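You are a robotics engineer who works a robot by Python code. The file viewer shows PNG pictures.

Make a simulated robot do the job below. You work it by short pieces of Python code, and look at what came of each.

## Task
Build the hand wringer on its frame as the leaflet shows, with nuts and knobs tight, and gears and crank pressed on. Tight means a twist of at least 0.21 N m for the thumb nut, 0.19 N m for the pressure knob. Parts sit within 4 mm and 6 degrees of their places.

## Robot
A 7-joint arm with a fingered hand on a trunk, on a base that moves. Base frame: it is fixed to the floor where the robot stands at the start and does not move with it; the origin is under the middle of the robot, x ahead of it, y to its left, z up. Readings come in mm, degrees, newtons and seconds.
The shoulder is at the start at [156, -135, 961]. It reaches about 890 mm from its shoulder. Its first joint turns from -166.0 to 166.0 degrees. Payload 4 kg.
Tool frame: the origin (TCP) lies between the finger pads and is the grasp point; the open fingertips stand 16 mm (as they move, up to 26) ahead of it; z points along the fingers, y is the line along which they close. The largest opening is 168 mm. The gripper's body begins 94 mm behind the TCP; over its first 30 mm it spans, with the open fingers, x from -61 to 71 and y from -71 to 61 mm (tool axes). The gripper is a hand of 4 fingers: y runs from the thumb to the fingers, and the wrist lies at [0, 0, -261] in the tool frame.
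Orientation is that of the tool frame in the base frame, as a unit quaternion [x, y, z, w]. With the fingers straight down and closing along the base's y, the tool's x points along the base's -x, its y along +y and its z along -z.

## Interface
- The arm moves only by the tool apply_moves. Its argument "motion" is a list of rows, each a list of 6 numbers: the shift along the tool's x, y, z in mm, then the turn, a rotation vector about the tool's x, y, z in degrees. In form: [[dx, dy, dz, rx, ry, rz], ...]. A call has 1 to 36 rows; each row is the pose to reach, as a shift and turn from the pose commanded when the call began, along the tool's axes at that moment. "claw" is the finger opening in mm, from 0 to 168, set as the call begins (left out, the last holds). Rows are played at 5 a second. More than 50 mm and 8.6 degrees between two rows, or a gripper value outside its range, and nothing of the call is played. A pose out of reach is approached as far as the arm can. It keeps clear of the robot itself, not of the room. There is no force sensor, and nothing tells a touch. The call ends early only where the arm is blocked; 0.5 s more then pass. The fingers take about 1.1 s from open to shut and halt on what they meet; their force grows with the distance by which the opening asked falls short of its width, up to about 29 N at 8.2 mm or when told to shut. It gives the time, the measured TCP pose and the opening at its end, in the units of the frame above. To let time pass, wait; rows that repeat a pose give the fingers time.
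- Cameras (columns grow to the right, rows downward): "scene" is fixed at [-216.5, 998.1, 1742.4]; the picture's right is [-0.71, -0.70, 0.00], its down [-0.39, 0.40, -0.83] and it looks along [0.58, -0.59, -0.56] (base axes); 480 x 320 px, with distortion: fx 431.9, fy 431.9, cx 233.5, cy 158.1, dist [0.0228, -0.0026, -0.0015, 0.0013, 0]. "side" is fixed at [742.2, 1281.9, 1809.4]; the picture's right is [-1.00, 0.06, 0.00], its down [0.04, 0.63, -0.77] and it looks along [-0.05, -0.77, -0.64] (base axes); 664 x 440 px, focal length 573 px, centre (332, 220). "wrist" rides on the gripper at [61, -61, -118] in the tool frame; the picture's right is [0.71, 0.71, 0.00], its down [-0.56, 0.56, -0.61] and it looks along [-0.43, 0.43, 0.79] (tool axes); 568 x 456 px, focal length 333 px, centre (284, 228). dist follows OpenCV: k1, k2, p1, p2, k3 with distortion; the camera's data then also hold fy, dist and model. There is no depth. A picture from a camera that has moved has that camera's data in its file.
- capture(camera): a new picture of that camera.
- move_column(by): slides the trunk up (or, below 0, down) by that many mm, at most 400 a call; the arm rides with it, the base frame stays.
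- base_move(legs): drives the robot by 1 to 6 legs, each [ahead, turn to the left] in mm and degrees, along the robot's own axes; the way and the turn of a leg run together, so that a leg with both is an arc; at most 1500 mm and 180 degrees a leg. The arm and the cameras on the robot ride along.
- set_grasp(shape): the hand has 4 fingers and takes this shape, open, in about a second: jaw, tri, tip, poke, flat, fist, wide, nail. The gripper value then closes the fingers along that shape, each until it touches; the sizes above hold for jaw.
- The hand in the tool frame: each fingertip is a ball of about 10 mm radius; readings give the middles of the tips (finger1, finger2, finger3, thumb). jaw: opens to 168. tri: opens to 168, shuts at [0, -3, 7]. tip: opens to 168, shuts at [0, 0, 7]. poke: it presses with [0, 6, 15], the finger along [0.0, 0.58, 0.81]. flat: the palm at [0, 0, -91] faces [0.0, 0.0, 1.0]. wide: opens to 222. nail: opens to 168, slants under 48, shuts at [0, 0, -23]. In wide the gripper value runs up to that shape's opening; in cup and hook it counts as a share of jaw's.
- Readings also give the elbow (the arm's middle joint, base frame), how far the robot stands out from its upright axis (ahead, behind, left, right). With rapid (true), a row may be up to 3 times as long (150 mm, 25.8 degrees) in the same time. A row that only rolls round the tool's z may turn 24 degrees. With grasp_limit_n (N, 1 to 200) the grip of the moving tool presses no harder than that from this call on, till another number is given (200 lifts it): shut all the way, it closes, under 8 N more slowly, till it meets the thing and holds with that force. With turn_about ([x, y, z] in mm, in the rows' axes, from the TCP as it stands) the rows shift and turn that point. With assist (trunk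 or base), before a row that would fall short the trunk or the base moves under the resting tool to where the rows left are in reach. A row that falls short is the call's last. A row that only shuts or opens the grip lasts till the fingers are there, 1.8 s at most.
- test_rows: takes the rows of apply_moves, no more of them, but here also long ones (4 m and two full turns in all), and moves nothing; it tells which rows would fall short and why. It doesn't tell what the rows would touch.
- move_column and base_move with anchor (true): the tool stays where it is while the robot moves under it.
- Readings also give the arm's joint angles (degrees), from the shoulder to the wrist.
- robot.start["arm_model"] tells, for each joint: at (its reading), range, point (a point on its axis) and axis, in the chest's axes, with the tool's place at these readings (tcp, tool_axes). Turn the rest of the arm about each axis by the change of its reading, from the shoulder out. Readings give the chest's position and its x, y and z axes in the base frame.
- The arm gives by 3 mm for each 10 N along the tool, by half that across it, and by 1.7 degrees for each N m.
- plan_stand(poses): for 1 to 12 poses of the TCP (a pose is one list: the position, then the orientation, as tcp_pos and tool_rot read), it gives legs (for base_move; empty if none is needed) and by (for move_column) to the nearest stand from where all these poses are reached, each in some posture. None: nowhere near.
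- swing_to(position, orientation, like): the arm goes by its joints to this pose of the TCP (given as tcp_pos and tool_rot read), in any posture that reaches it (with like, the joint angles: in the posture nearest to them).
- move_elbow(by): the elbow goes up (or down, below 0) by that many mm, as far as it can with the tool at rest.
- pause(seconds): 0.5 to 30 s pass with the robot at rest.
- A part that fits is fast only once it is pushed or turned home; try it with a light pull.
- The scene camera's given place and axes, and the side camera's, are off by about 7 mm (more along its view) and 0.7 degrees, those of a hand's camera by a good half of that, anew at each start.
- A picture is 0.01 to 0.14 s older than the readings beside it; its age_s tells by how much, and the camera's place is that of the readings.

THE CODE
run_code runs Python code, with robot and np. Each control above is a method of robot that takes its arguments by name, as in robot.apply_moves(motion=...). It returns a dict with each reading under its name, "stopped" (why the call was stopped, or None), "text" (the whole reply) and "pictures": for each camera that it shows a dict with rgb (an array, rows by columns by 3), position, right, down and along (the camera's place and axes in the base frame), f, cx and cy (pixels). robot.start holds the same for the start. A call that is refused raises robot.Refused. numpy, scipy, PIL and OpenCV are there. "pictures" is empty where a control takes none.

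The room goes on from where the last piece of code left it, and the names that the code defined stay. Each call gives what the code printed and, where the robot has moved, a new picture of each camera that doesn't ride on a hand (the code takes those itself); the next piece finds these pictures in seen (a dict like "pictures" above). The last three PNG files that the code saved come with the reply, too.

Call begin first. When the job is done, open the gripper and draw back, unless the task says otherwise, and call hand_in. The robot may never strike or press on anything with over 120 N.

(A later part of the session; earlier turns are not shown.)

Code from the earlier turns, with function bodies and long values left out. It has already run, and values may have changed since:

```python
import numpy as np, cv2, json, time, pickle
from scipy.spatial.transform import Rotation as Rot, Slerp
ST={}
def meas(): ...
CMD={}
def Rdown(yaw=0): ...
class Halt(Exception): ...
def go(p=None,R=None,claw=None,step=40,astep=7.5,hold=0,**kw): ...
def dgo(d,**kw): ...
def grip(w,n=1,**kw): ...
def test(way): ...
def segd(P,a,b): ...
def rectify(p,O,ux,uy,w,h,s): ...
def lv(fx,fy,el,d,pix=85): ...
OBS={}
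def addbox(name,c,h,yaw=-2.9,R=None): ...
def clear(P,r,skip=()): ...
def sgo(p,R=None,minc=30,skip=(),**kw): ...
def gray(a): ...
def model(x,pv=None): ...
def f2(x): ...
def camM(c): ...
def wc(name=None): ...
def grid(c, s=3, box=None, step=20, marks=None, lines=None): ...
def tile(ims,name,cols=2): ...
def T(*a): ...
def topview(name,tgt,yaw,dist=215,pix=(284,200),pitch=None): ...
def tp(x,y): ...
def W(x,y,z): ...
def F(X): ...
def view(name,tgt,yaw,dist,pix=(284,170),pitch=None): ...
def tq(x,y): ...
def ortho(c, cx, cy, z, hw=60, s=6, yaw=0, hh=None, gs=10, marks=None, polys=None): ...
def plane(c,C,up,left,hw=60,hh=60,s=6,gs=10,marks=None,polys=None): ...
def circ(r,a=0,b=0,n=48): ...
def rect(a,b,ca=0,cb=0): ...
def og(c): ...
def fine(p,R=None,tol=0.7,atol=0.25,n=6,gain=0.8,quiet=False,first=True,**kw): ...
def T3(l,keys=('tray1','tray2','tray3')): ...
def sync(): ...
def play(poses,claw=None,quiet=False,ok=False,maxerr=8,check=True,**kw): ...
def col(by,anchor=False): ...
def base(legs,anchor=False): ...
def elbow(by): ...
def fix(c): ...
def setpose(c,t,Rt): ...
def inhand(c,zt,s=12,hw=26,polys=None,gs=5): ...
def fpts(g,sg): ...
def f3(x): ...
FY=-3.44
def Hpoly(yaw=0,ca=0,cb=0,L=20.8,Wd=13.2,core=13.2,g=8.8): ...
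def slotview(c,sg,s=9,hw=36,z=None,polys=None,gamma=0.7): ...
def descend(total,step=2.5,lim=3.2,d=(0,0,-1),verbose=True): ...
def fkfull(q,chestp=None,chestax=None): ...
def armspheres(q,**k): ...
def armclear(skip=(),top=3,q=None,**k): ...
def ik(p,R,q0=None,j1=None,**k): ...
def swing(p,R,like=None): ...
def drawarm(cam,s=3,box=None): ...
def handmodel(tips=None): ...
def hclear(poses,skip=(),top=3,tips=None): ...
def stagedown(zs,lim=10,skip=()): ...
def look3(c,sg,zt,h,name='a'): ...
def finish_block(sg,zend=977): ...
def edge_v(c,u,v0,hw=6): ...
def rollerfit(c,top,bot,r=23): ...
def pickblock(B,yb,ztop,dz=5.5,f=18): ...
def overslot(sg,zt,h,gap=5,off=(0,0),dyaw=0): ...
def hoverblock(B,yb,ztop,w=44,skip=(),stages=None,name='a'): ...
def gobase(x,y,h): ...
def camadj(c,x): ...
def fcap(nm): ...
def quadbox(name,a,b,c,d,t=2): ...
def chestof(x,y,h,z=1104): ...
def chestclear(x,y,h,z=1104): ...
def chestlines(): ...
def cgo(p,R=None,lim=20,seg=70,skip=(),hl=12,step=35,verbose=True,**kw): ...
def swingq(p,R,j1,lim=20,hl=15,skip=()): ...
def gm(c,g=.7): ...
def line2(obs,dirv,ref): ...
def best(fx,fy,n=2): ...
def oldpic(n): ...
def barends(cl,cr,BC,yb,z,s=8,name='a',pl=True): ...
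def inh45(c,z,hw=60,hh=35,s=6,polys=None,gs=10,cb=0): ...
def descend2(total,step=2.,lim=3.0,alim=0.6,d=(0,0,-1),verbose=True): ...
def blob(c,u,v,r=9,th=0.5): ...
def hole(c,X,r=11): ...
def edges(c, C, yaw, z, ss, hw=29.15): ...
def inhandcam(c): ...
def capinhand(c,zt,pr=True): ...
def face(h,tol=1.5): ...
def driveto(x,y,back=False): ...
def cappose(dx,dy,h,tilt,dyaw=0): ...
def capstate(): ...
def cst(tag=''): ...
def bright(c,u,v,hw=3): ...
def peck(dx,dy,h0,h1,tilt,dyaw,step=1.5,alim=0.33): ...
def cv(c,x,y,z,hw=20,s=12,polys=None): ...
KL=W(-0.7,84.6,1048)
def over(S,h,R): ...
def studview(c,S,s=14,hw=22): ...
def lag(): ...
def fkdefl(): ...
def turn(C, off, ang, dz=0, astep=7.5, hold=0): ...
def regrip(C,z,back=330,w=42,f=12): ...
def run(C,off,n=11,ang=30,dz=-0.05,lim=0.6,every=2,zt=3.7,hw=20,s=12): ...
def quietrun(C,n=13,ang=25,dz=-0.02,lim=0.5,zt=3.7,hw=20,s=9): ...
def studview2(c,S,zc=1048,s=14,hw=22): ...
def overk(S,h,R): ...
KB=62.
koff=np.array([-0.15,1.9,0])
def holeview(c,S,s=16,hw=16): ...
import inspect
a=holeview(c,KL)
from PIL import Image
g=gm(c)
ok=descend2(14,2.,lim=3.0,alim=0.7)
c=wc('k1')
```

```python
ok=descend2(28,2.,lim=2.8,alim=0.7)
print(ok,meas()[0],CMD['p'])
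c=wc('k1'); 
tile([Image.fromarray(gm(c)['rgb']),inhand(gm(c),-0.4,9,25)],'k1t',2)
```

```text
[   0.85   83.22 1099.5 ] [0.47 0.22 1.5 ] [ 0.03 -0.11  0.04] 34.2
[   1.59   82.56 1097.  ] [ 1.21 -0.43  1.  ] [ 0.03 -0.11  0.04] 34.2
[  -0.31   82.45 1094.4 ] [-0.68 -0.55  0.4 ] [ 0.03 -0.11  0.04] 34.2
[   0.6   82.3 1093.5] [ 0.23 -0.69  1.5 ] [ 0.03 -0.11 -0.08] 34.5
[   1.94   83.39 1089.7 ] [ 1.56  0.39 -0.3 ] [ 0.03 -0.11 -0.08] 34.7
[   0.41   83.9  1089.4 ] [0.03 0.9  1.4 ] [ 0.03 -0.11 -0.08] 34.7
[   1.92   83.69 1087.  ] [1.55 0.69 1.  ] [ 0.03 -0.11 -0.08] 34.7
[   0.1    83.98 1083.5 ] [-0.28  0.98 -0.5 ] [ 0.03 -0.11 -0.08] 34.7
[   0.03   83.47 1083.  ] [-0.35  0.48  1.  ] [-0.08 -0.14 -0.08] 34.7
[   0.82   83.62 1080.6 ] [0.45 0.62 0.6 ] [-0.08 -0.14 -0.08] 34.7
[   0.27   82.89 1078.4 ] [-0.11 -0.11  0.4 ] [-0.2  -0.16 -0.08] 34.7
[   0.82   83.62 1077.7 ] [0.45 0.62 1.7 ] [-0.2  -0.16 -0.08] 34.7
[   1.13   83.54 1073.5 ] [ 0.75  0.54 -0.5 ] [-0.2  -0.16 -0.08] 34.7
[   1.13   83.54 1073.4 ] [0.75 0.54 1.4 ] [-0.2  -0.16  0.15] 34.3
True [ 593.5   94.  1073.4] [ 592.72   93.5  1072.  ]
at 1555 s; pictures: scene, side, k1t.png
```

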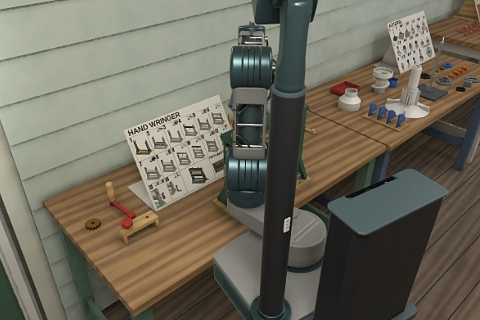

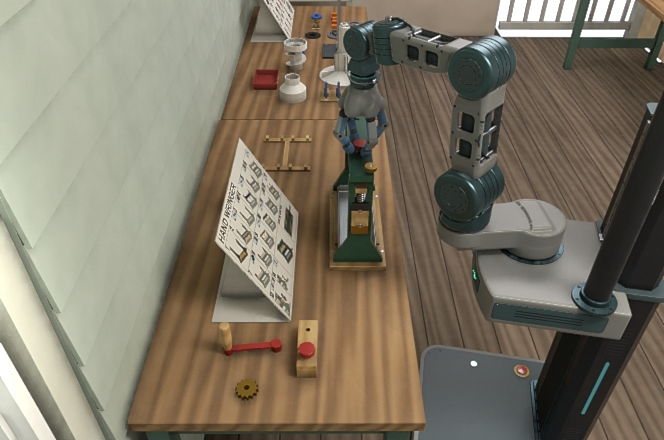

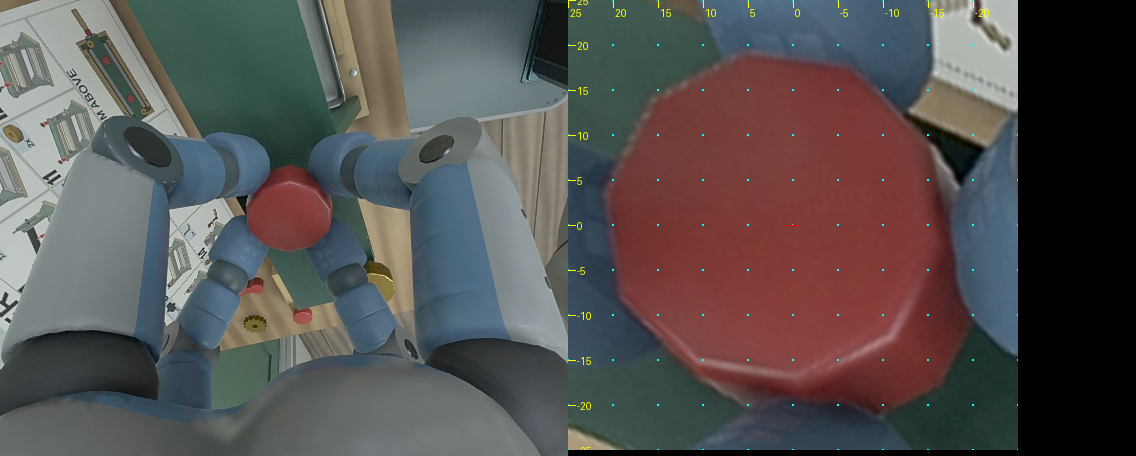

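```python
ok=descend2(5,1.,lim=2.8,alim=0.7)
print(ok,meas()[0],CMD['p'],fkdefl())
c=wc('k1'); 
tile([Image.fromarray(gm(c)['rgb']),inhand(gm(c),-0.4,9,25)],'k1t',2)
```

```text
[   1.24   83.44 1073.2 ] [0.86 0.45 2.2 ] [-0.2  -0.16  0.15] 34.9
[   1.14   83.34 1073.1 ] [0.76 0.34 3.1 ] [-0.17 -0.28  0.15] 34.8
False [ 593.5   93.8 1073.1] [ 592.72   93.5  1070.  ] 0.05511399868469684
at 1557 s; pictures: scene, side, k1t.png
```

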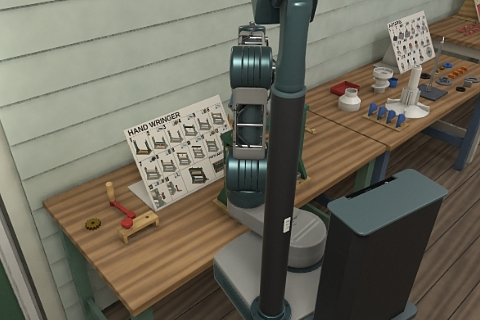

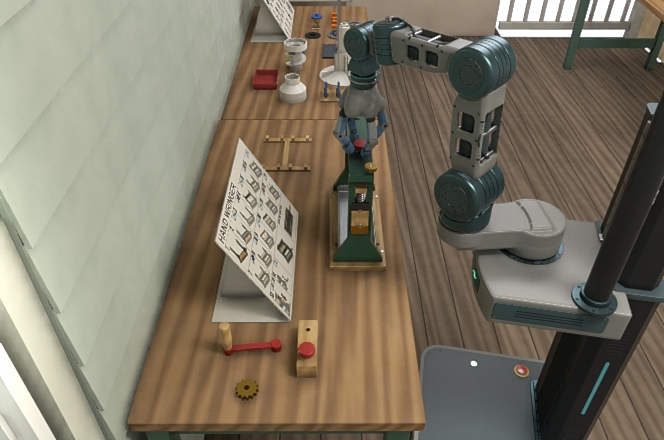

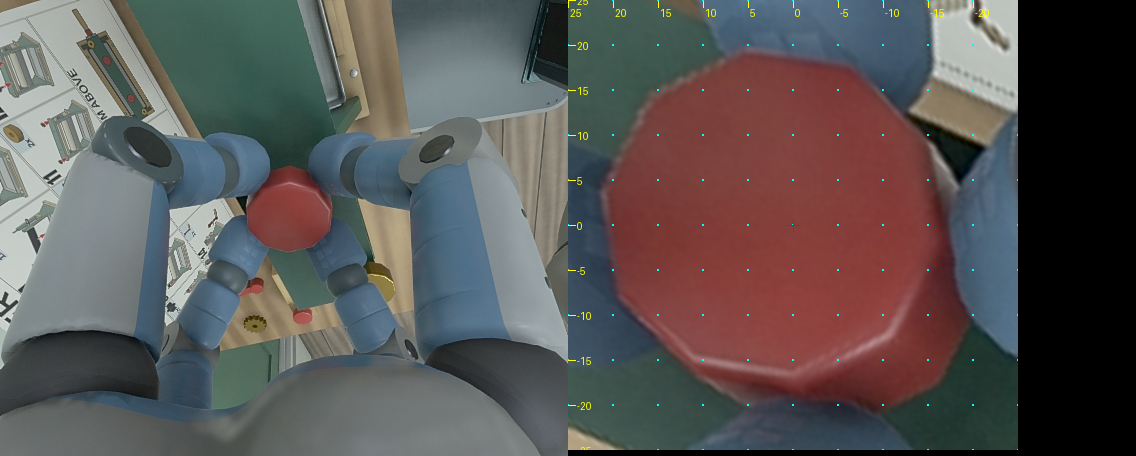

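```python
off=np.array([-0.3,1.8,0])
go(np.r_[CMD['p'][:2],1071.],quiet=True)
KC=CMD['p']+CMD['R'].apply(off);print(KC,F(KC))
ims,ls=run(KC,off,n=11,ang=29,dz=-0.05,lim=0.6,every=2,zt=-0.4,hw=25,s=8)
tile(ims,'k1t',3)
```

```text
[ 592.38   95.3  1071.  ] [  -0.06   84.77 1071.  ]
0 0.28 0.01 [1.4  0.03 2.05] 1073.0 -129.6 34.6
1 0.19 -0.09 [ 2.06 -0.66  2.4 ] 1073.3 -101.5 34.9
2 0.0 -0.08 [ 1.99 -1.27  2.45] 1073.3 -73.0 34.6
3 0.09 -0.0 [ 0.08 -1.48  3.2 ] 1074.0 -44.5 34.5
4 0.18 0.1 [-0.68 -1.78  3.05] 1073.8 -16.4 35.2
5 -0.23 -0.12 [ 1.34 -2.05  2.  ] 1072.7 12.4 35.2
6 0.02 0.11 [ 0.82 -1.68  1.85] 1072.5 40.7 35.6
7 -0.05 -0.15 [-0.19 -1.37  2.1 ] 1072.7 70.1 35.5
8 0.23 0.02 [-0.2  -0.61  2.15] 1072.7 98.5 35.5
9 0.16 -0.05 [0.12 1.   3.1 ] 1073.6 127.4 35.1
10 0.18 0.07 [0.59 1.44 3.35] 1073.8 156.4 35.6
at 1572 s; pictures: scene, side, k1t.png
```

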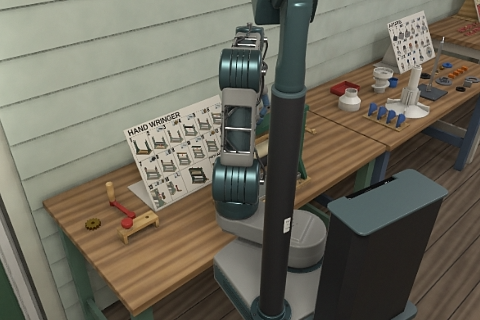

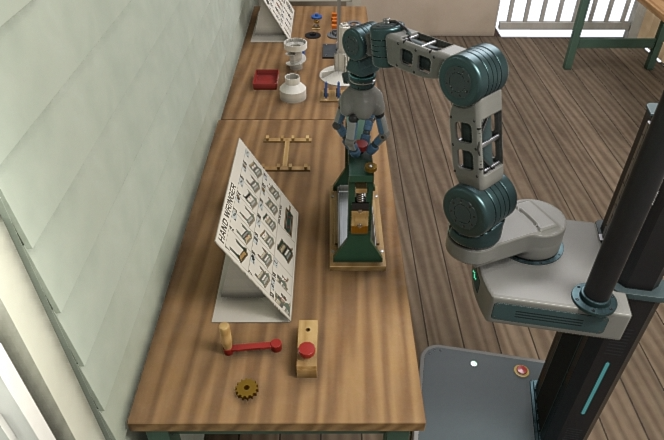

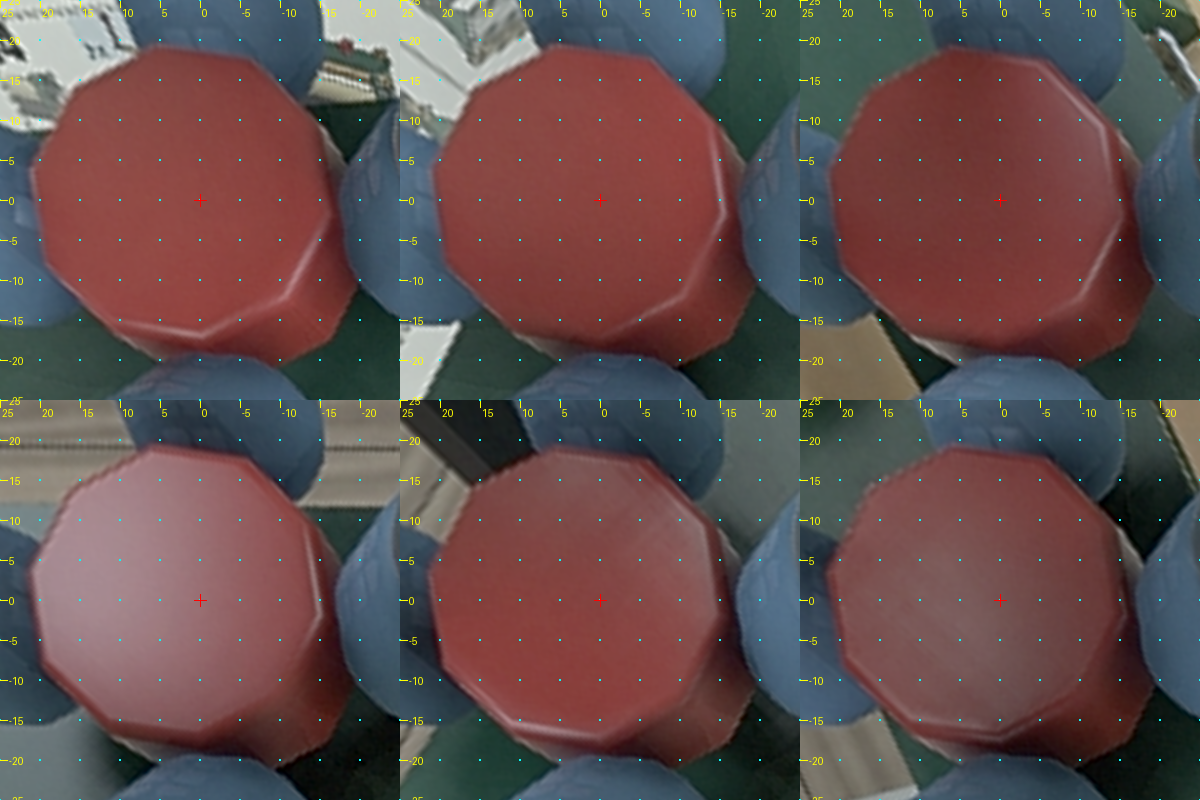

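```python
go(np.r_[CMD['p'][:2],1072.5],quiet=True)
KC=KC+[0.5,-0.5,0]
c0=regrip(KC,1072.5,back=320,w=52,f=12)
print(ST['joint angles'],ST['grip_width'],meas()[0])
a=inhand(gm(c0),-0.4,8,25);b=inhand(gm(wc('w')),-0.4,8,25)
t,im=quietrun(KC,n=13,ang=25,dz=-0.06,lim=0.5,zt=-0.4,hw=25,s=8)
tile([a,b,im],'k1t',3)
```

```text
[-15.9, 49.5, -3.3, 106.6, -0.3, 76.8, -158.8] 33.4 [ 592.5   95.6 1074.2]
[-0.13, -0.18, -0.1, -0.13, -0.06, -0.18, 0.13, 0.15, -0.01, -0.29, 0.01, -0.08, -0.05] e [0.14 0.13 1.24] z 1071.7 q7 161.9 w 33.2 fk 0.07
at 1595 s; pictures: scene, side, k1t.png
```

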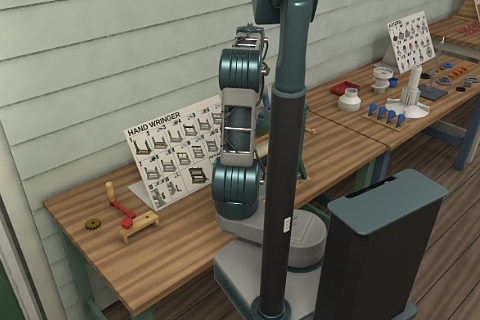

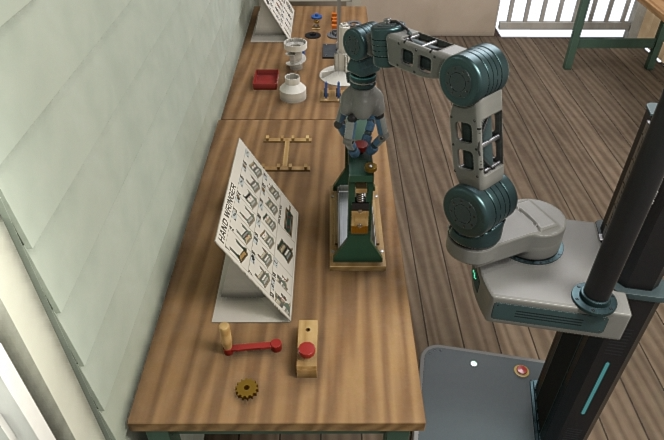

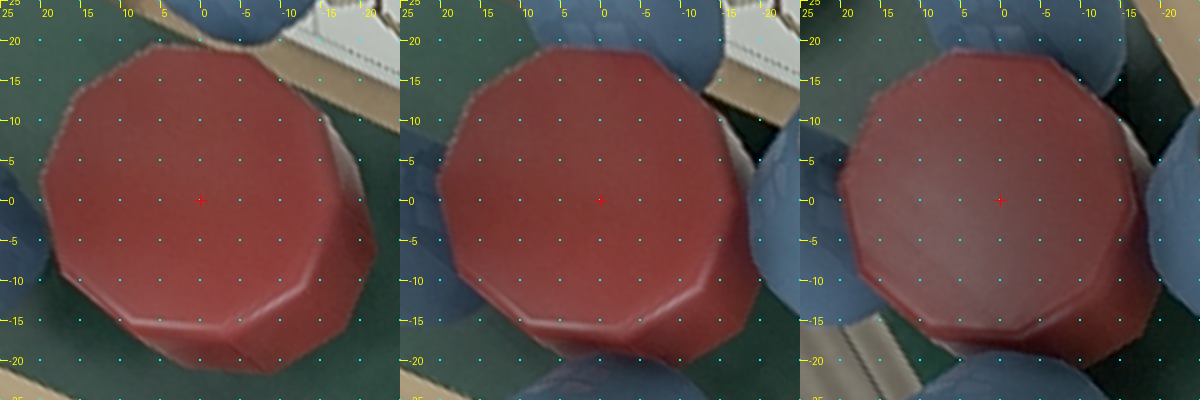

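```python
z0=CMD['p'][2]
for dz in [2,3.5,5]:
    go(np.r_[CMD['p'][:2],z0+dz],quiet=True,hold=1);print(dz,meas()[0],lag())
a=inhand(gm(wc('w')),-0.4,8,25)
go(np.r_[CMD['p'][:2],z0],quiet=True,hold=1);print(meas()[0],lag())
b=inhand(gm(wc('w')),-0.4,8,25)
tile([a,b],'k1t',3)
```

```text
2 [ 593.6   95.  1073.3] (np.float64(0.05063205393323121), array([ 0.72,  0.2 , -0.42]))
3.5 [ 593.6   95.  1073.5] (np.float64(0.0506321045353963), array([ 0.72,  0.2 , -1.72]))
5 [ 593.6   95.  1073.6] (np.float64(0.0506321045353963), array([ 0.72,  0.2 , -3.12]))
[ 593.5   95.1 1073. ] (np.float64(0.30669218832177253), array([0.62, 0.3 , 1.28]))
at 1599 s; pictures: scene, side, k1t.png
```

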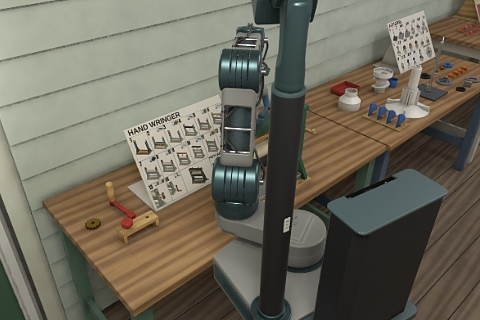

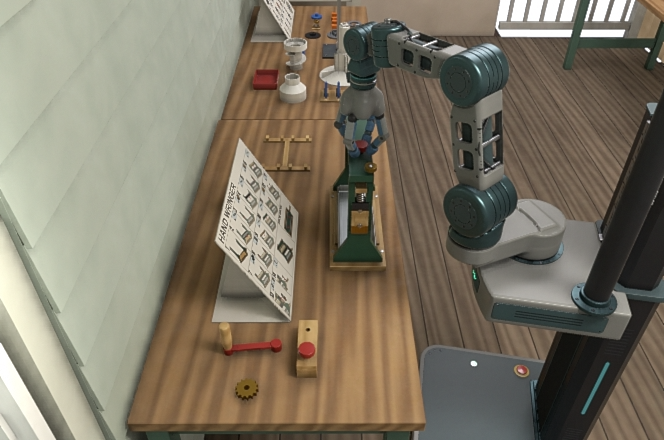

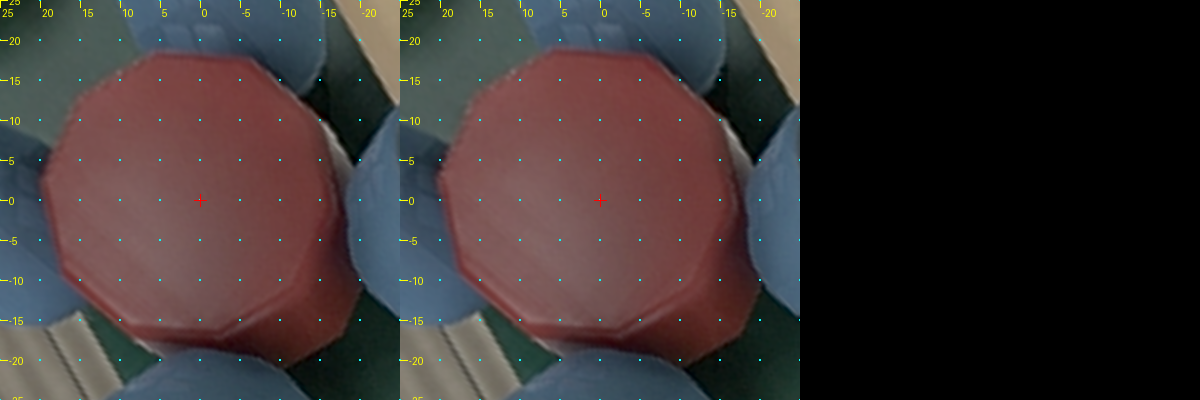

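```python
ims=[]
for k in range(3):
    c0=regrip(KC,1072.-0.4*k,back=325,w=52,f=12)
    ims.append(inhand(gm(c0),0,8,25))
    t,im=quietrun(KC,n=13,ang=25,dz=-0.06,lim=0.5,zt=0,hw=25,s=8);ims.append(im)
    if t: break
tile(ims,'k1t',4)
```

```text
[0.22, -0.32, 0.15, -0.04, -0.22, -0.18, 0.02, 0.26, -0.01, -0.03, -0.15, -0.17, -0.21] e [-0.2   0.29  0.04] z 1071.2 q7 161.2 w 32.4 fk -0.09
[-0.01, 0.29, -0.26, 0.12, -0.22, 0.34, 0.02, -0.08, 0.1, -0.03, -0.15, 0.08, -0.05] e [-0.06  0.17 -1.51] z 1070.8 q7 161.1 w 34.8 fk -0.06
[-0.01, 0.15, -0.26, -0.04, 0.19, 0.85] e [ 0.82 -0.35 -1.44] z 1070.8 q7 -13.0 w 32.9 fk 0.05
at 1656 s; pictures: scene, side, k1t.png
```

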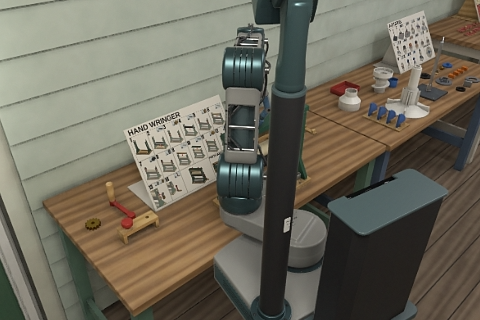

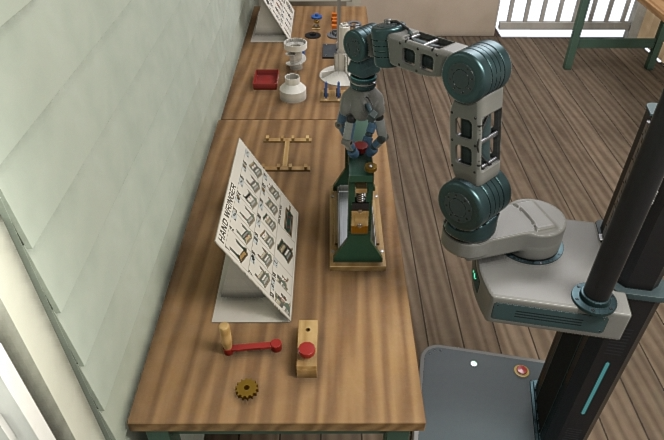

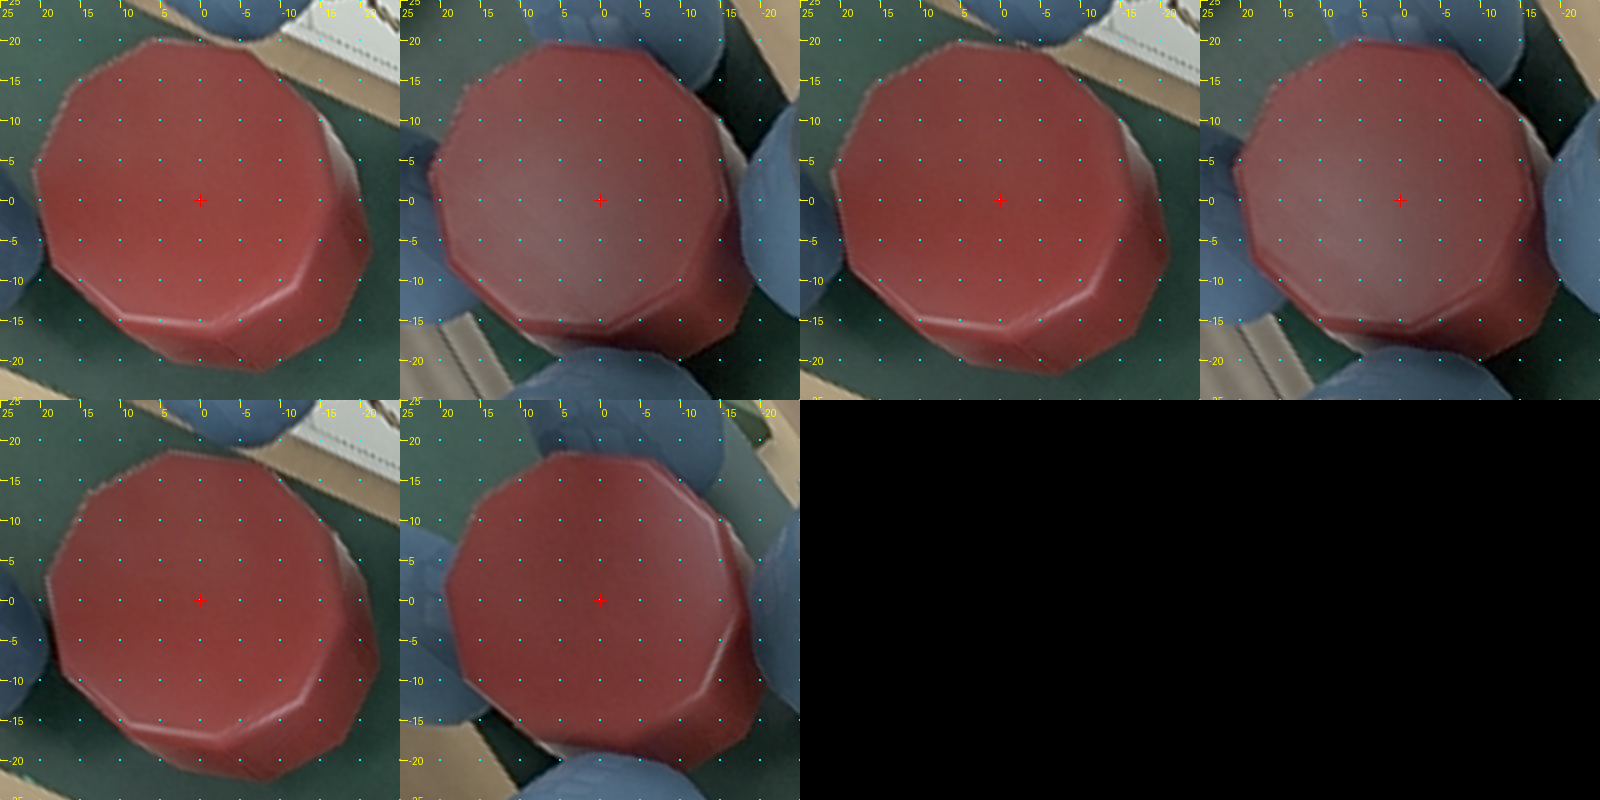

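```python
L=[]
for i in range(3):
    go(CMD['p']+[0,0,-0.3],quiet=True,hold=1);L.append(round(lag()[0],2));print(lag(),fkdefl(),ST['joint angles'][6])
a=inhand(gm(wc('w')),1.5,8,25)
turn(KC,np.zeros(3),3,hold=2);print('after +3',lag(),fkdefl(),ST['joint angles'][6])
b=inhand(gm(wc('w')),1.5,8,25)
tile([a,b],'k1t',4)
```

```text
(np.float64(0.8483699002097549), array([ 0.12, -0.4 , -0.54])) 0.060600016299990296 -13.0
(np.float64(0.8483699002097549), array([ 0.12, -0.4 , -0.34])) 0.06053174434983204 -13.0
(np.float64(0.8483699002097549), array([ 0.12, -0.4 , -0.04])) 0.05498365864485667 -13.0
after +3 (np.float64(1.2861865783337973), array([ 0.52, -0.5 , -0.04])) 0.09703333552029353 -10.4
at 1659 s; pictures: scene, side, k1t.png
```

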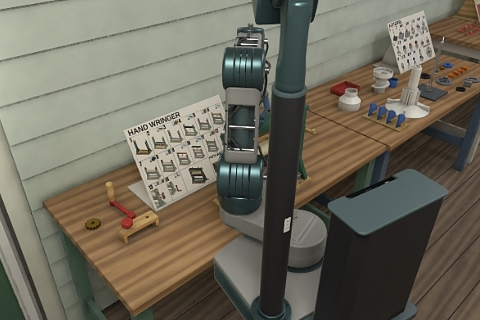

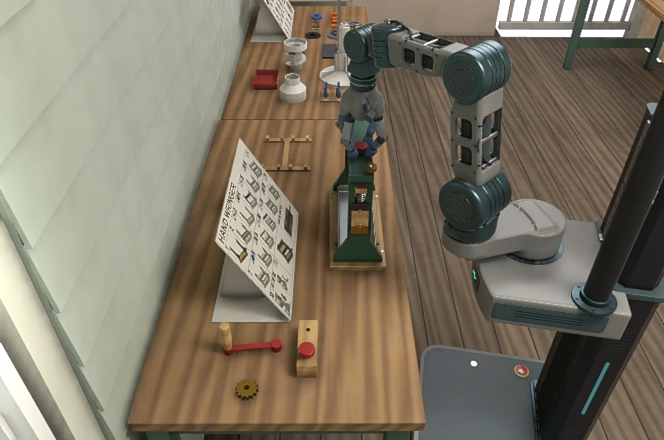

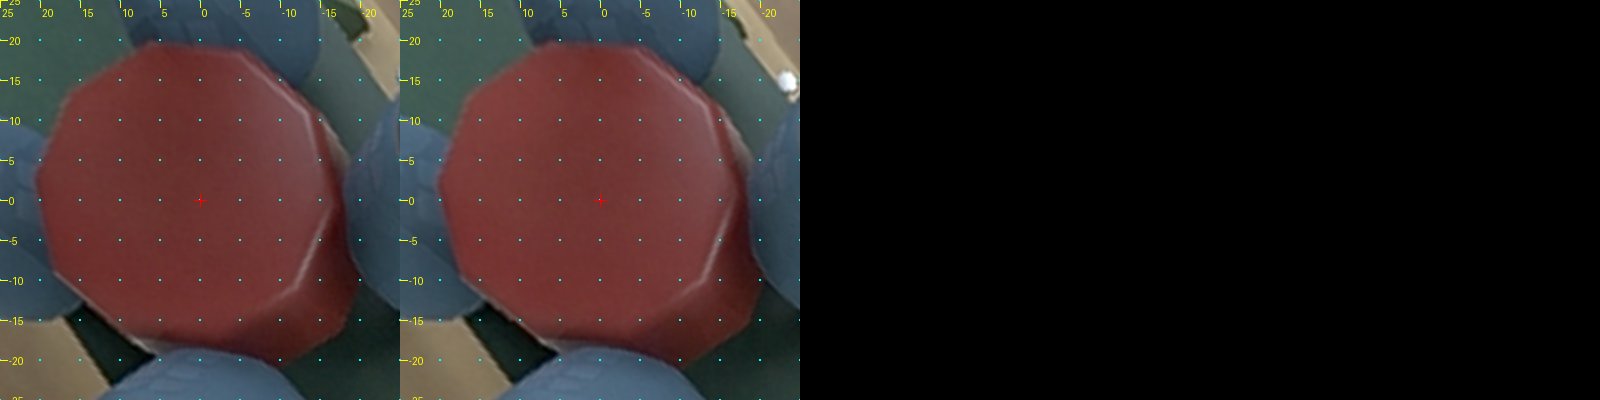

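```python
grip(52,3,quiet=True);print('released',lag(),ST['joint angles'][6])
go(CMD['p']+[0,0,0.8],quiet=True,hold=1);print(lag())
a=inhand(gm(wc('w')),1.5,8,25)
go(np.r_[KC[:2],1150],step=15,quiet=True)
c=wc('w2')
tile([a,Image.fromarray(gm(c)['rgb'])],'k1t',2)
print(ST['joint angles'],CMD['R'].as_euler('zyx',degrees=True))
print(OBS.keys() if hasattr(OBS,'keys') else OBS)
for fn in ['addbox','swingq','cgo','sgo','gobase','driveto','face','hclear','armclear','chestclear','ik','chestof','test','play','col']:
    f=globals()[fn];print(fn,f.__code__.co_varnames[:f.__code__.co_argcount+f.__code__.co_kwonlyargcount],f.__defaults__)
```

```text
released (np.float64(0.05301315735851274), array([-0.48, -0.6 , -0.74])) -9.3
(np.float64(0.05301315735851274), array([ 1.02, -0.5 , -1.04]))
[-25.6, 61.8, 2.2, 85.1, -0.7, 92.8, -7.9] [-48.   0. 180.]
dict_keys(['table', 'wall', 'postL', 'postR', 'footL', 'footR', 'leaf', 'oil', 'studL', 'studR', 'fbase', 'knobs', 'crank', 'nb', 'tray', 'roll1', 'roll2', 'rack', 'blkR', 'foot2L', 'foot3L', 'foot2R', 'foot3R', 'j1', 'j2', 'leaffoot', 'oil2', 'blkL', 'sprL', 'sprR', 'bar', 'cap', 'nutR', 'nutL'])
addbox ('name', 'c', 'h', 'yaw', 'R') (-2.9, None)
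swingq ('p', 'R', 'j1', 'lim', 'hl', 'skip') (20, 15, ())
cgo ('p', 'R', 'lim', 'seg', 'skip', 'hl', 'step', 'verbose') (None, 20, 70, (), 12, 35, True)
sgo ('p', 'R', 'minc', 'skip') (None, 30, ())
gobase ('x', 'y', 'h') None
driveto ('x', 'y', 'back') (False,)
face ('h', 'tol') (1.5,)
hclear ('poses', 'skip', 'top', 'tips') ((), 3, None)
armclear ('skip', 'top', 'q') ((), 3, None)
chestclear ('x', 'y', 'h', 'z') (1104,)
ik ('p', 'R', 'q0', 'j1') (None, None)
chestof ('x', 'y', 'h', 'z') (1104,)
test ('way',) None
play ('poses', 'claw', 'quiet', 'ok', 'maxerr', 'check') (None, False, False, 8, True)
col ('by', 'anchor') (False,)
at 1663 s; pictures: scene, side, k1t.png
```

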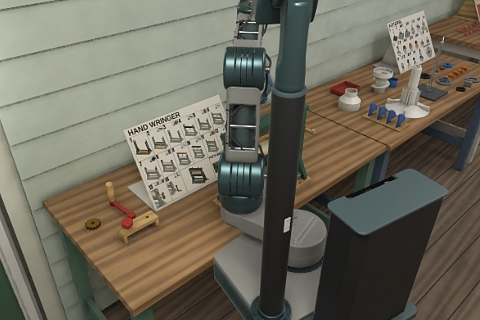

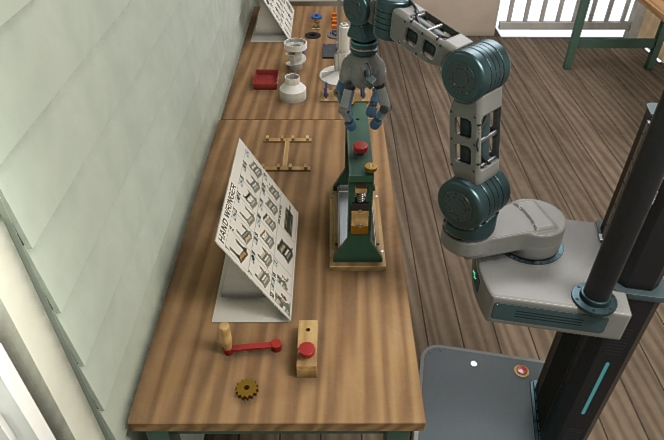

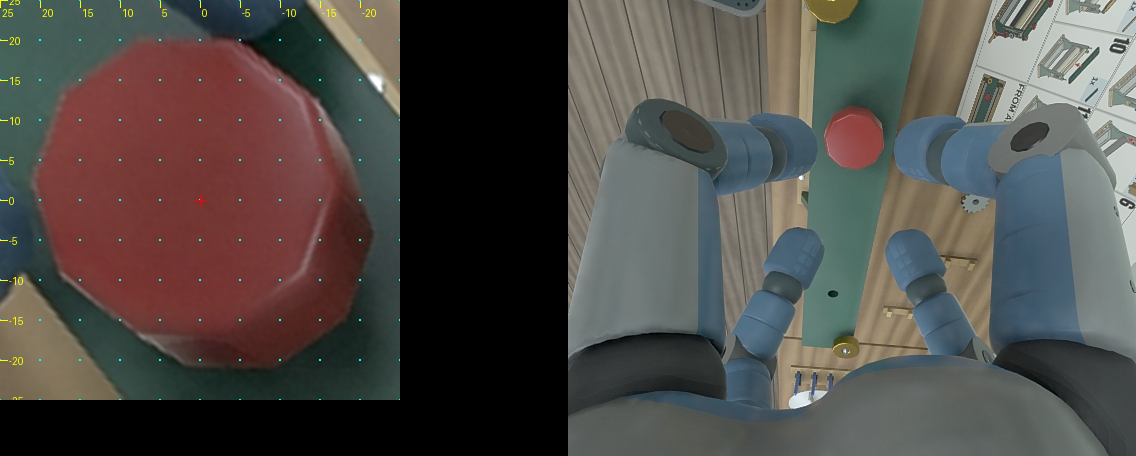

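```python
addbox('knobL',np.r_[KC[:2],1059.],[20,20,11],FY)
print(OBS['knobs'],OBS['knobL'])
K2=np.array([744.2,492.6,805.4]);Rk=Rdown(-48.6)
print(ST['robot x, y, heading'],ST['chest position'])
cgo(np.array([680,400,1150.]),Rk)
print(ST['joint angles'])
cgo(np.r_[K2[:2],900.],Rk)
print(ST['joint angles'],ST['chest position'])
c=wc('k2');zt=c['tcp'][2]-K2[2]
z=c['Rt'].inv().apply(K2-c['tcp'])
tile([Image.fromarray(gm(c)['rgb']),inhand(gm(c),z[2],8,28,[circ(18.5,-z[0],z[1])])],'k1t',2)
```

```text
(array([742., 457., 772.]), array([28., 68., 35.]), Rotation.from_matrix(array([[ 1.  ,  0.05,  0.  ],
                            [-0.05,  1.  , -0.  ],
                            [-0.  ,  0.  ,  1.  ]]))) (array([ 592.88,   94.8 , 1059.  ]), array([20., 20., 11.]), Rotation.from_matrix(array([[ 1.  ,  0.06,  0.  ],
                            [-0.06,  1.  , -0.  ],
                            [-0.  ,  0.  ,  1.  ]])))
[164.6, 336.5, -14.4] [162.0, 334.2, 1100.4]
[ 612.   156.1 1148. ] [-30.9, 59.7, -2.2, 90.4, -4.3, 91.5, -13.6] [('table', 161)] ('knobL', 63)
[ 628.3  216.8 1147.9] [-35.7, 55.6, -4.5, 93.0, -7.6, 91.5, -18.1] [('table', 164)] ('knobL', 65)
[ 643.3  277.3 1148.5] [-42.9, 54.1, -4.3, 92.8, -9.9, 91.4, -23.9] [('table', 168)] ('nutL', 76)
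[ 660.6  340.2 1148.7] [-46.6, 47.8, -2.9, 91.2, -13.3, 91.7, -27.1] [('table', 171)] ('cap', 107)
[ 678.3  399.2 1145.8] [-48.6, 39.3, 0.0, 88.4, -13.4, 91.4, -33.1] [('table', 173)] ('cap', 158)
[-48.6, 39.3, 0.0, 88.4, -13.4, 91.4, -33.1]
[ 697.   423.  1083.1] [-89.7, 89.1, 30.7, 58.8, -40.6, 90.3, -14.5] [('table', 239)] ('cap', 194)
[ 712.3  445.2 1021.5] [-103.4, 99.4, 48.7, 40.9, -42.3, 90.4, -9.5] [('nutL', 252)] ('leaf', 171)
[728.2 469.2 958.4] [-108.8, 101.5, 63.9, 25.8, -42.1, 90.4, -6.3] [('nutL', 228)] ('leaf', 135)
[741.7 493.7 897.5] [-108.8, 98.5, 77.7, 11.9, -40.9, 90.4, -4.7] [('leaf', 207)] ('knobs', 75)
[-108.8, 98.5, 77.7, 11.9, -40.9, 90.4, -4.7] [161.0, 334.1, 1099.7]
at 1672 s; pictures: scene, side, k1t.png
```

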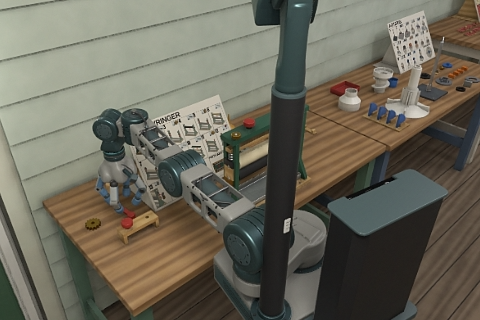

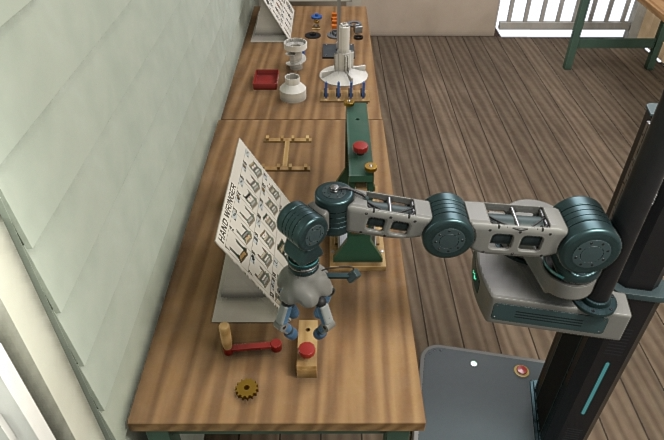

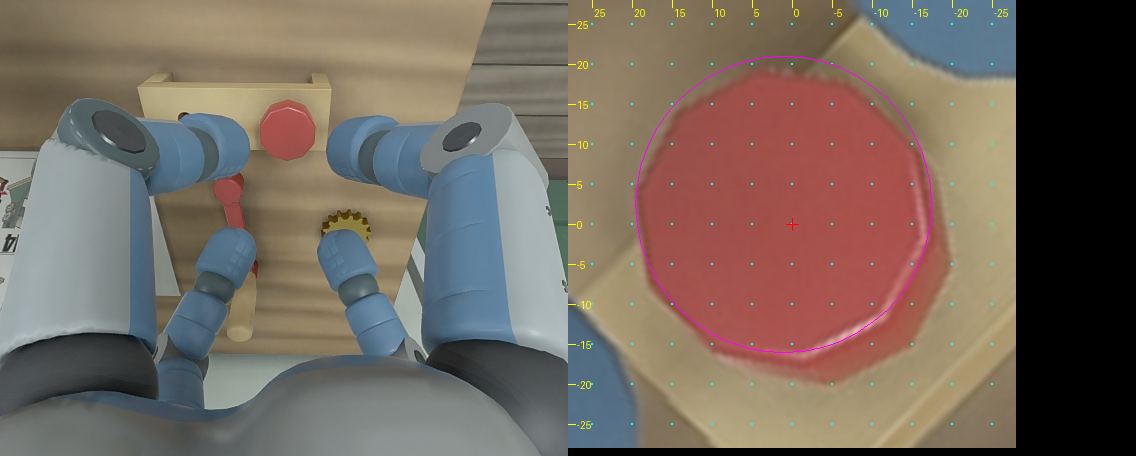

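```python
print(test([(np.r_[K2[:2],850.],Rk),(np.r_[K2[:2],805.],Rk)]))
print(ST['elbow'],ST['trunk travel left (down, up)'])
for j1 in [-40,-48,-60,-80,-100]:
    for z in [805,870,1000,1140]:
        try:
            q=ik(np.r_[K2[:2],z],Rk,None,j1);print(j1,z,q)
        except Exception as e: print(j1,z,e)
```

```text
every row is in reach
fingertips at the last pose, as now bent (base frame): [[718.0, 518.0, 795.0], [769.0, 515.0, 795.0], [765.0, 465.0, 796.0], [715.0, 468.0, 795.0]]
[472.1, 465.7, 1118.5] [-585.0, 5.0]
-40 805 (array([-111.31,   96.02,   92.01,    3.  ,   -0.1 ,   85.41,  -40.41]), 3.0149714890207227)
-40 870 (array([-91.52,  84.46,  83.1 ,   7.16, -83.  ,  90.05,  34.26]), 2.096354152742742)
-40 1000 (array([-79.67,  71.75,  53.54,  36.8 , -83.  ,  90.03,  35.11]), 2.2932725417004414)
-40 1140 (array([-40.01,  10.44,  15.88,  69.6 ,   0.12,  94.54, -26.36]), 0.0007572377214937902)
-48 805 (array([-111.47,   96.17,   92.01,    3.  ,   -0.1 ,   85.36,  -40.41]), 2.684000378972825)
-48 870 (array([-91.67,  84.62,  83.13,   7.1 , -83.  ,  90.04,  34.24]), 1.7747879580183885)
-48 1000 (array([-79.96,  72.08,  53.64,  36.64, -83.  ,  90.02,  35.07]), 1.839498764610843)
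-48 1140 (array([-48.01,  21.69,  17.57,  67.25,   0.1 ,  95.2 , -29.59]), 0.0006743977046487688)
-60 805 (array([-111.7 ,   96.39,   92.01,    3.  ,   -0.09,   85.3 ,  -40.41]), 2.187260346951263)
-60 870 (array([-91.89,  84.85,  83.17,   6.99, -83.  ,  90.03,  34.22]), 1.293770195969687)
-60 1000 (array([-80.39,  72.58,  53.78,  36.4 , -83.  ,  90.01,  35.01]), 1.1660216170903464)
-60 1140 (array([-60.01,  37.97,  22.41,  60.28,   0.07,  97.32, -33.84]), 0.0005035814457901684)
-80 805 (array([-112.09,   96.76,   92.  ,    3.  ,   -0.08,   85.19,  -40.41]), 1.3585491513151764)
-80 870 (array([-92.25,  85.25,  83.25,   6.82, -83.  ,  90.01,  34.19]), 0.49551795113180047)
-80 1000 (array([-80.01,  62.82,  32.55,  72.74,  -0.02,  74.72, -38.61]), 0.0003161770449834183)
-80 1140 (array([-80.01,  62.82,  39.98,  31.96,   0.03, 108.07, -38.65]), 0.00029173771373899957)
-100 805 (array([-112.48,   97.14,   92.  ,    3.  ,   -0.07,   85.08,  -40.4 ]), 0.5287328721642557)
-100 870 (array([-100.01,   92.32,   83.29,    6.72,  -64.85,   89.99,   16.73]), 0.0002075510097448243)
-100 1000 (array([-100.01,   84.74,   50.26,   42.77,   -0.12,   86.99,  -40.42]), 0.001130979876497439)
-100 1140 (array([-83.17,  66.47,  47.5 ,  18.4 ,   0.02, 114.  , -39.13]), 0.8921845305984437)
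at 1672 s; pictures: scene, side
```

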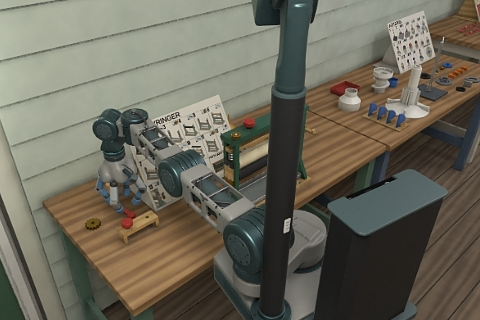

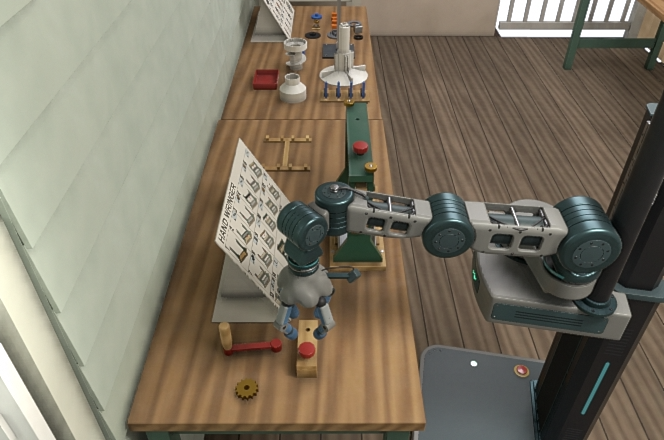

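```python
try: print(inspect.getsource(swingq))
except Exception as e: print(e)
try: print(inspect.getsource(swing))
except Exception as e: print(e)
q0=np.array([-60,40,30,90,0,60,-35.])
for j1 in [-48,-60,-70,-80]:
    for z in [805,900]:
        q,r=ik(np.r_[K2[:2],z],Rk,q0,j1);print(j1,z,q,round(r,3),armclear(q=q))
```

```text
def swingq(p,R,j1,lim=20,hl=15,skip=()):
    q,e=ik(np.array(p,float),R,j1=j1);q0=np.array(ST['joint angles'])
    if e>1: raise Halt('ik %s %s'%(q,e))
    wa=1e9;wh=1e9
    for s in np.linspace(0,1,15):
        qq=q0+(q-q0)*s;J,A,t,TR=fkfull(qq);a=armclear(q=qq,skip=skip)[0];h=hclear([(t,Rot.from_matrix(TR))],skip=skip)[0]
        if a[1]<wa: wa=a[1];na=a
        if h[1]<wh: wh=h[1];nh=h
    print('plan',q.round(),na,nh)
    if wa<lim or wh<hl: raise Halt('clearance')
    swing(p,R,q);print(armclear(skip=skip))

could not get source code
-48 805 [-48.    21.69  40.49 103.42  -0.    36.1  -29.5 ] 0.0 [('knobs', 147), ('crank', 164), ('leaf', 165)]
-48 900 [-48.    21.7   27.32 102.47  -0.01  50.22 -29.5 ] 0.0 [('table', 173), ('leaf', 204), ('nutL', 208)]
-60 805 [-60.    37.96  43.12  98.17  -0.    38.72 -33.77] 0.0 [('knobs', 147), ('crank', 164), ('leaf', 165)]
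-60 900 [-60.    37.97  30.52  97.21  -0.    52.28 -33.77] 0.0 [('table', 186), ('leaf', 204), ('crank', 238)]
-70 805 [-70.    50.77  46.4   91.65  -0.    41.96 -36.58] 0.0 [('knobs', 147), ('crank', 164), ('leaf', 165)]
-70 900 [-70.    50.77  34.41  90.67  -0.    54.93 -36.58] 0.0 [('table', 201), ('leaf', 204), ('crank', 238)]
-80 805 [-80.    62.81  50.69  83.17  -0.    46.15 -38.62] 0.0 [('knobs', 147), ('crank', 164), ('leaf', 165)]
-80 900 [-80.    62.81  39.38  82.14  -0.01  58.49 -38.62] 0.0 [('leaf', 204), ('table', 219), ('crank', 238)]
at 1672 s; pictures: none, as the robot has not moved
```

```python
def swingq2(p,R,j1,q0s,lim=20,hl=15,skip=(),do=True,tips=None):
    q,e=ik(np.array(p,float),R,np.array(q0s,float),j1);q0=np.array(ST['joint angles'])
    if e>1: raise Halt('ik %s %s'%(q,e))
    wa=1e9;wh=1e9;T=[]
    for s in np.linspace(0,1,15):
        qq=q0+(q-q0)*s;J,A,t,TR=fkfull(qq);a=armclear(q=qq,skip=skip)[0];h=hclear([(t,Rot.from_matrix(TR))],skip=skip,tips=tips)[0];T.append(t)
        if a[1]<wa: wa=a[1];na=a
        if h[1]<wh: wh=h[1];nh=h
    print('plan',q.round(),na,nh,'mid',np.round(T[4]),np.round(T[7]),np.round(T[10]))
    if not do: return q
    if wa<lim or wh<hl: raise Halt('clearance')
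    swing(p,R,q);print(armclear(skip=skip),ST['joint angles'])
for z in [900,960]:
    swingq2(np.r_[K2[:2],z],Rk,-60,q0,do=False)
```

```text
plan [-60.  38.  31.  97.  -0.  52. -34.] ('table', 186) ('knobs', 73) mid [772. 536. 907.] [781. 546. 909.] [775. 537. 907.]
plan [-60.  38.  25.  93.  -0.  62. -34.] ('table', 186) ('knobs', 73) mid [771. 530. 927.] [780. 538. 944.] [774. 531. 955.]
at 1672 s; pictures: none, as the robot has not moved
```

```python
swingq2(np.r_[K2[:2],960.],Rk,-60,q0)
cgo(np.r_[K2[:2],835.],Rk,skip=('knobs',))
go(np.r_[K2[:2],835.],Rk,hold=1,quiet=True)
print(ST['joint angles'],ST['grip_width'])
c=wc('k2')
z=c['Rt'].inv().apply(K2-c['tcp']);print(z)
tile([Image.fromarray(gm(c)['rgb']),inhand(gm(c),z[2],8,28,[circ(18.5,-z[0],z[1])])],'k1t',2)
```

```text
plan [-60.  38.  25.  93.  -0.  62. -34.] ('table', 186) ('knobs', 73) mid [771. 530. 927.] [780. 538. 944.] [774. 531. 955.]
swing t 1675.1 tcp [744.6 492.4 960.4] err [ 0.6  -0.23  0.4 ] [ 0.11 -0.3  -0.06] w 53.1 q [-59.3, 37.0, 24.1, 94.4, -0.2, 61.3, -33.2] chz 1101.4 
[('table', 185), ('leaf', 232), ('nutL', 239)] [-59.3, 37.0, 24.1, 94.4, -0.2, 61.3, -33.2]
[746.2 494.5 895.1] [-59.1, 36.5, 31.1, 97.6, -0.1, 51.3, -33.0] [('table', 185)] ('leaf', 109)
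[745.2 491.1 834. ] [-58.5, 36.1, 38.4, 99.5, -0.1, 42.0, -33.2] [('leaf', 175)] ('table', 79)
[-58.5, 36.1, 38.4, 99.6, -0.1, 41.9, -33.2] 53.1
[ 1.62  0.09 28.78]
at 1677 s; pictures: scene, side, k1t.png
```

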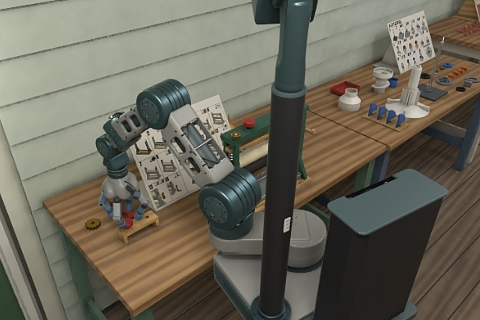

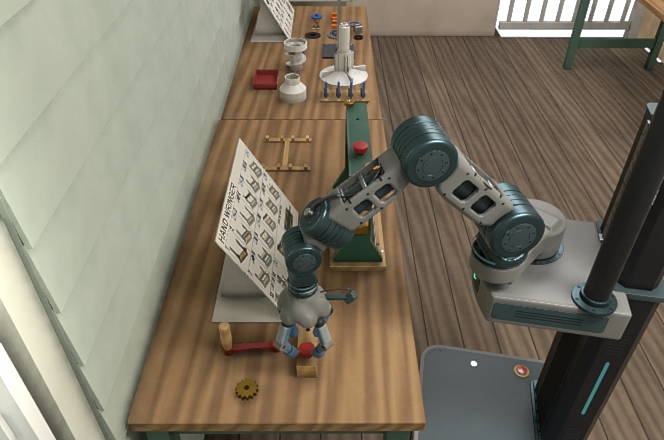

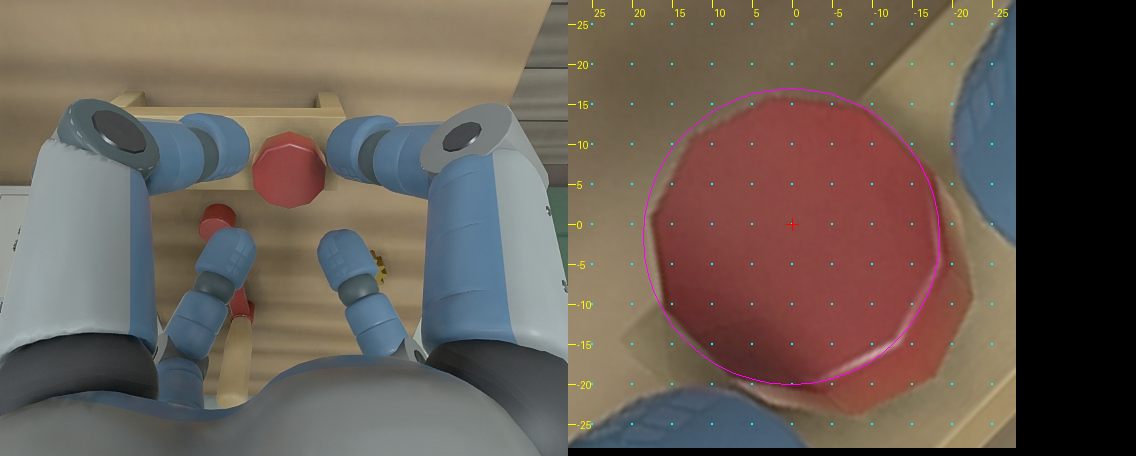

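```python
P=np.r_[K2[:2],805.]+Rk.apply([1.5,-1,0])
go(P+[0,0,12],Rk,step=8,quiet=True);go(P,Rk,step=5,hold=1)
c=wc('k2')
z=c['Rt'].inv().apply(K2-c['tcp']);print(z)
tile([Image.fromarray(gm(c)['rgb']),inhand(gm(c),z[2],8,28,[circ(18.5,-z[0],z[1])])],'k1t',2)
```

```text
t 1679.6 tcp [743.7 494.2 804.5] err [ 1.24  1.14 -0.5 ] [ 0.06 -0.15 -0.07] w 53.1 q [-58.3, 35.5, 42.5, 99.8, -0.1, 37.6, -32.8] chz 1101.4 
[-0.86  0.36 -0.64]
at 1680 s; pictures: scene, side, k1t.png
```

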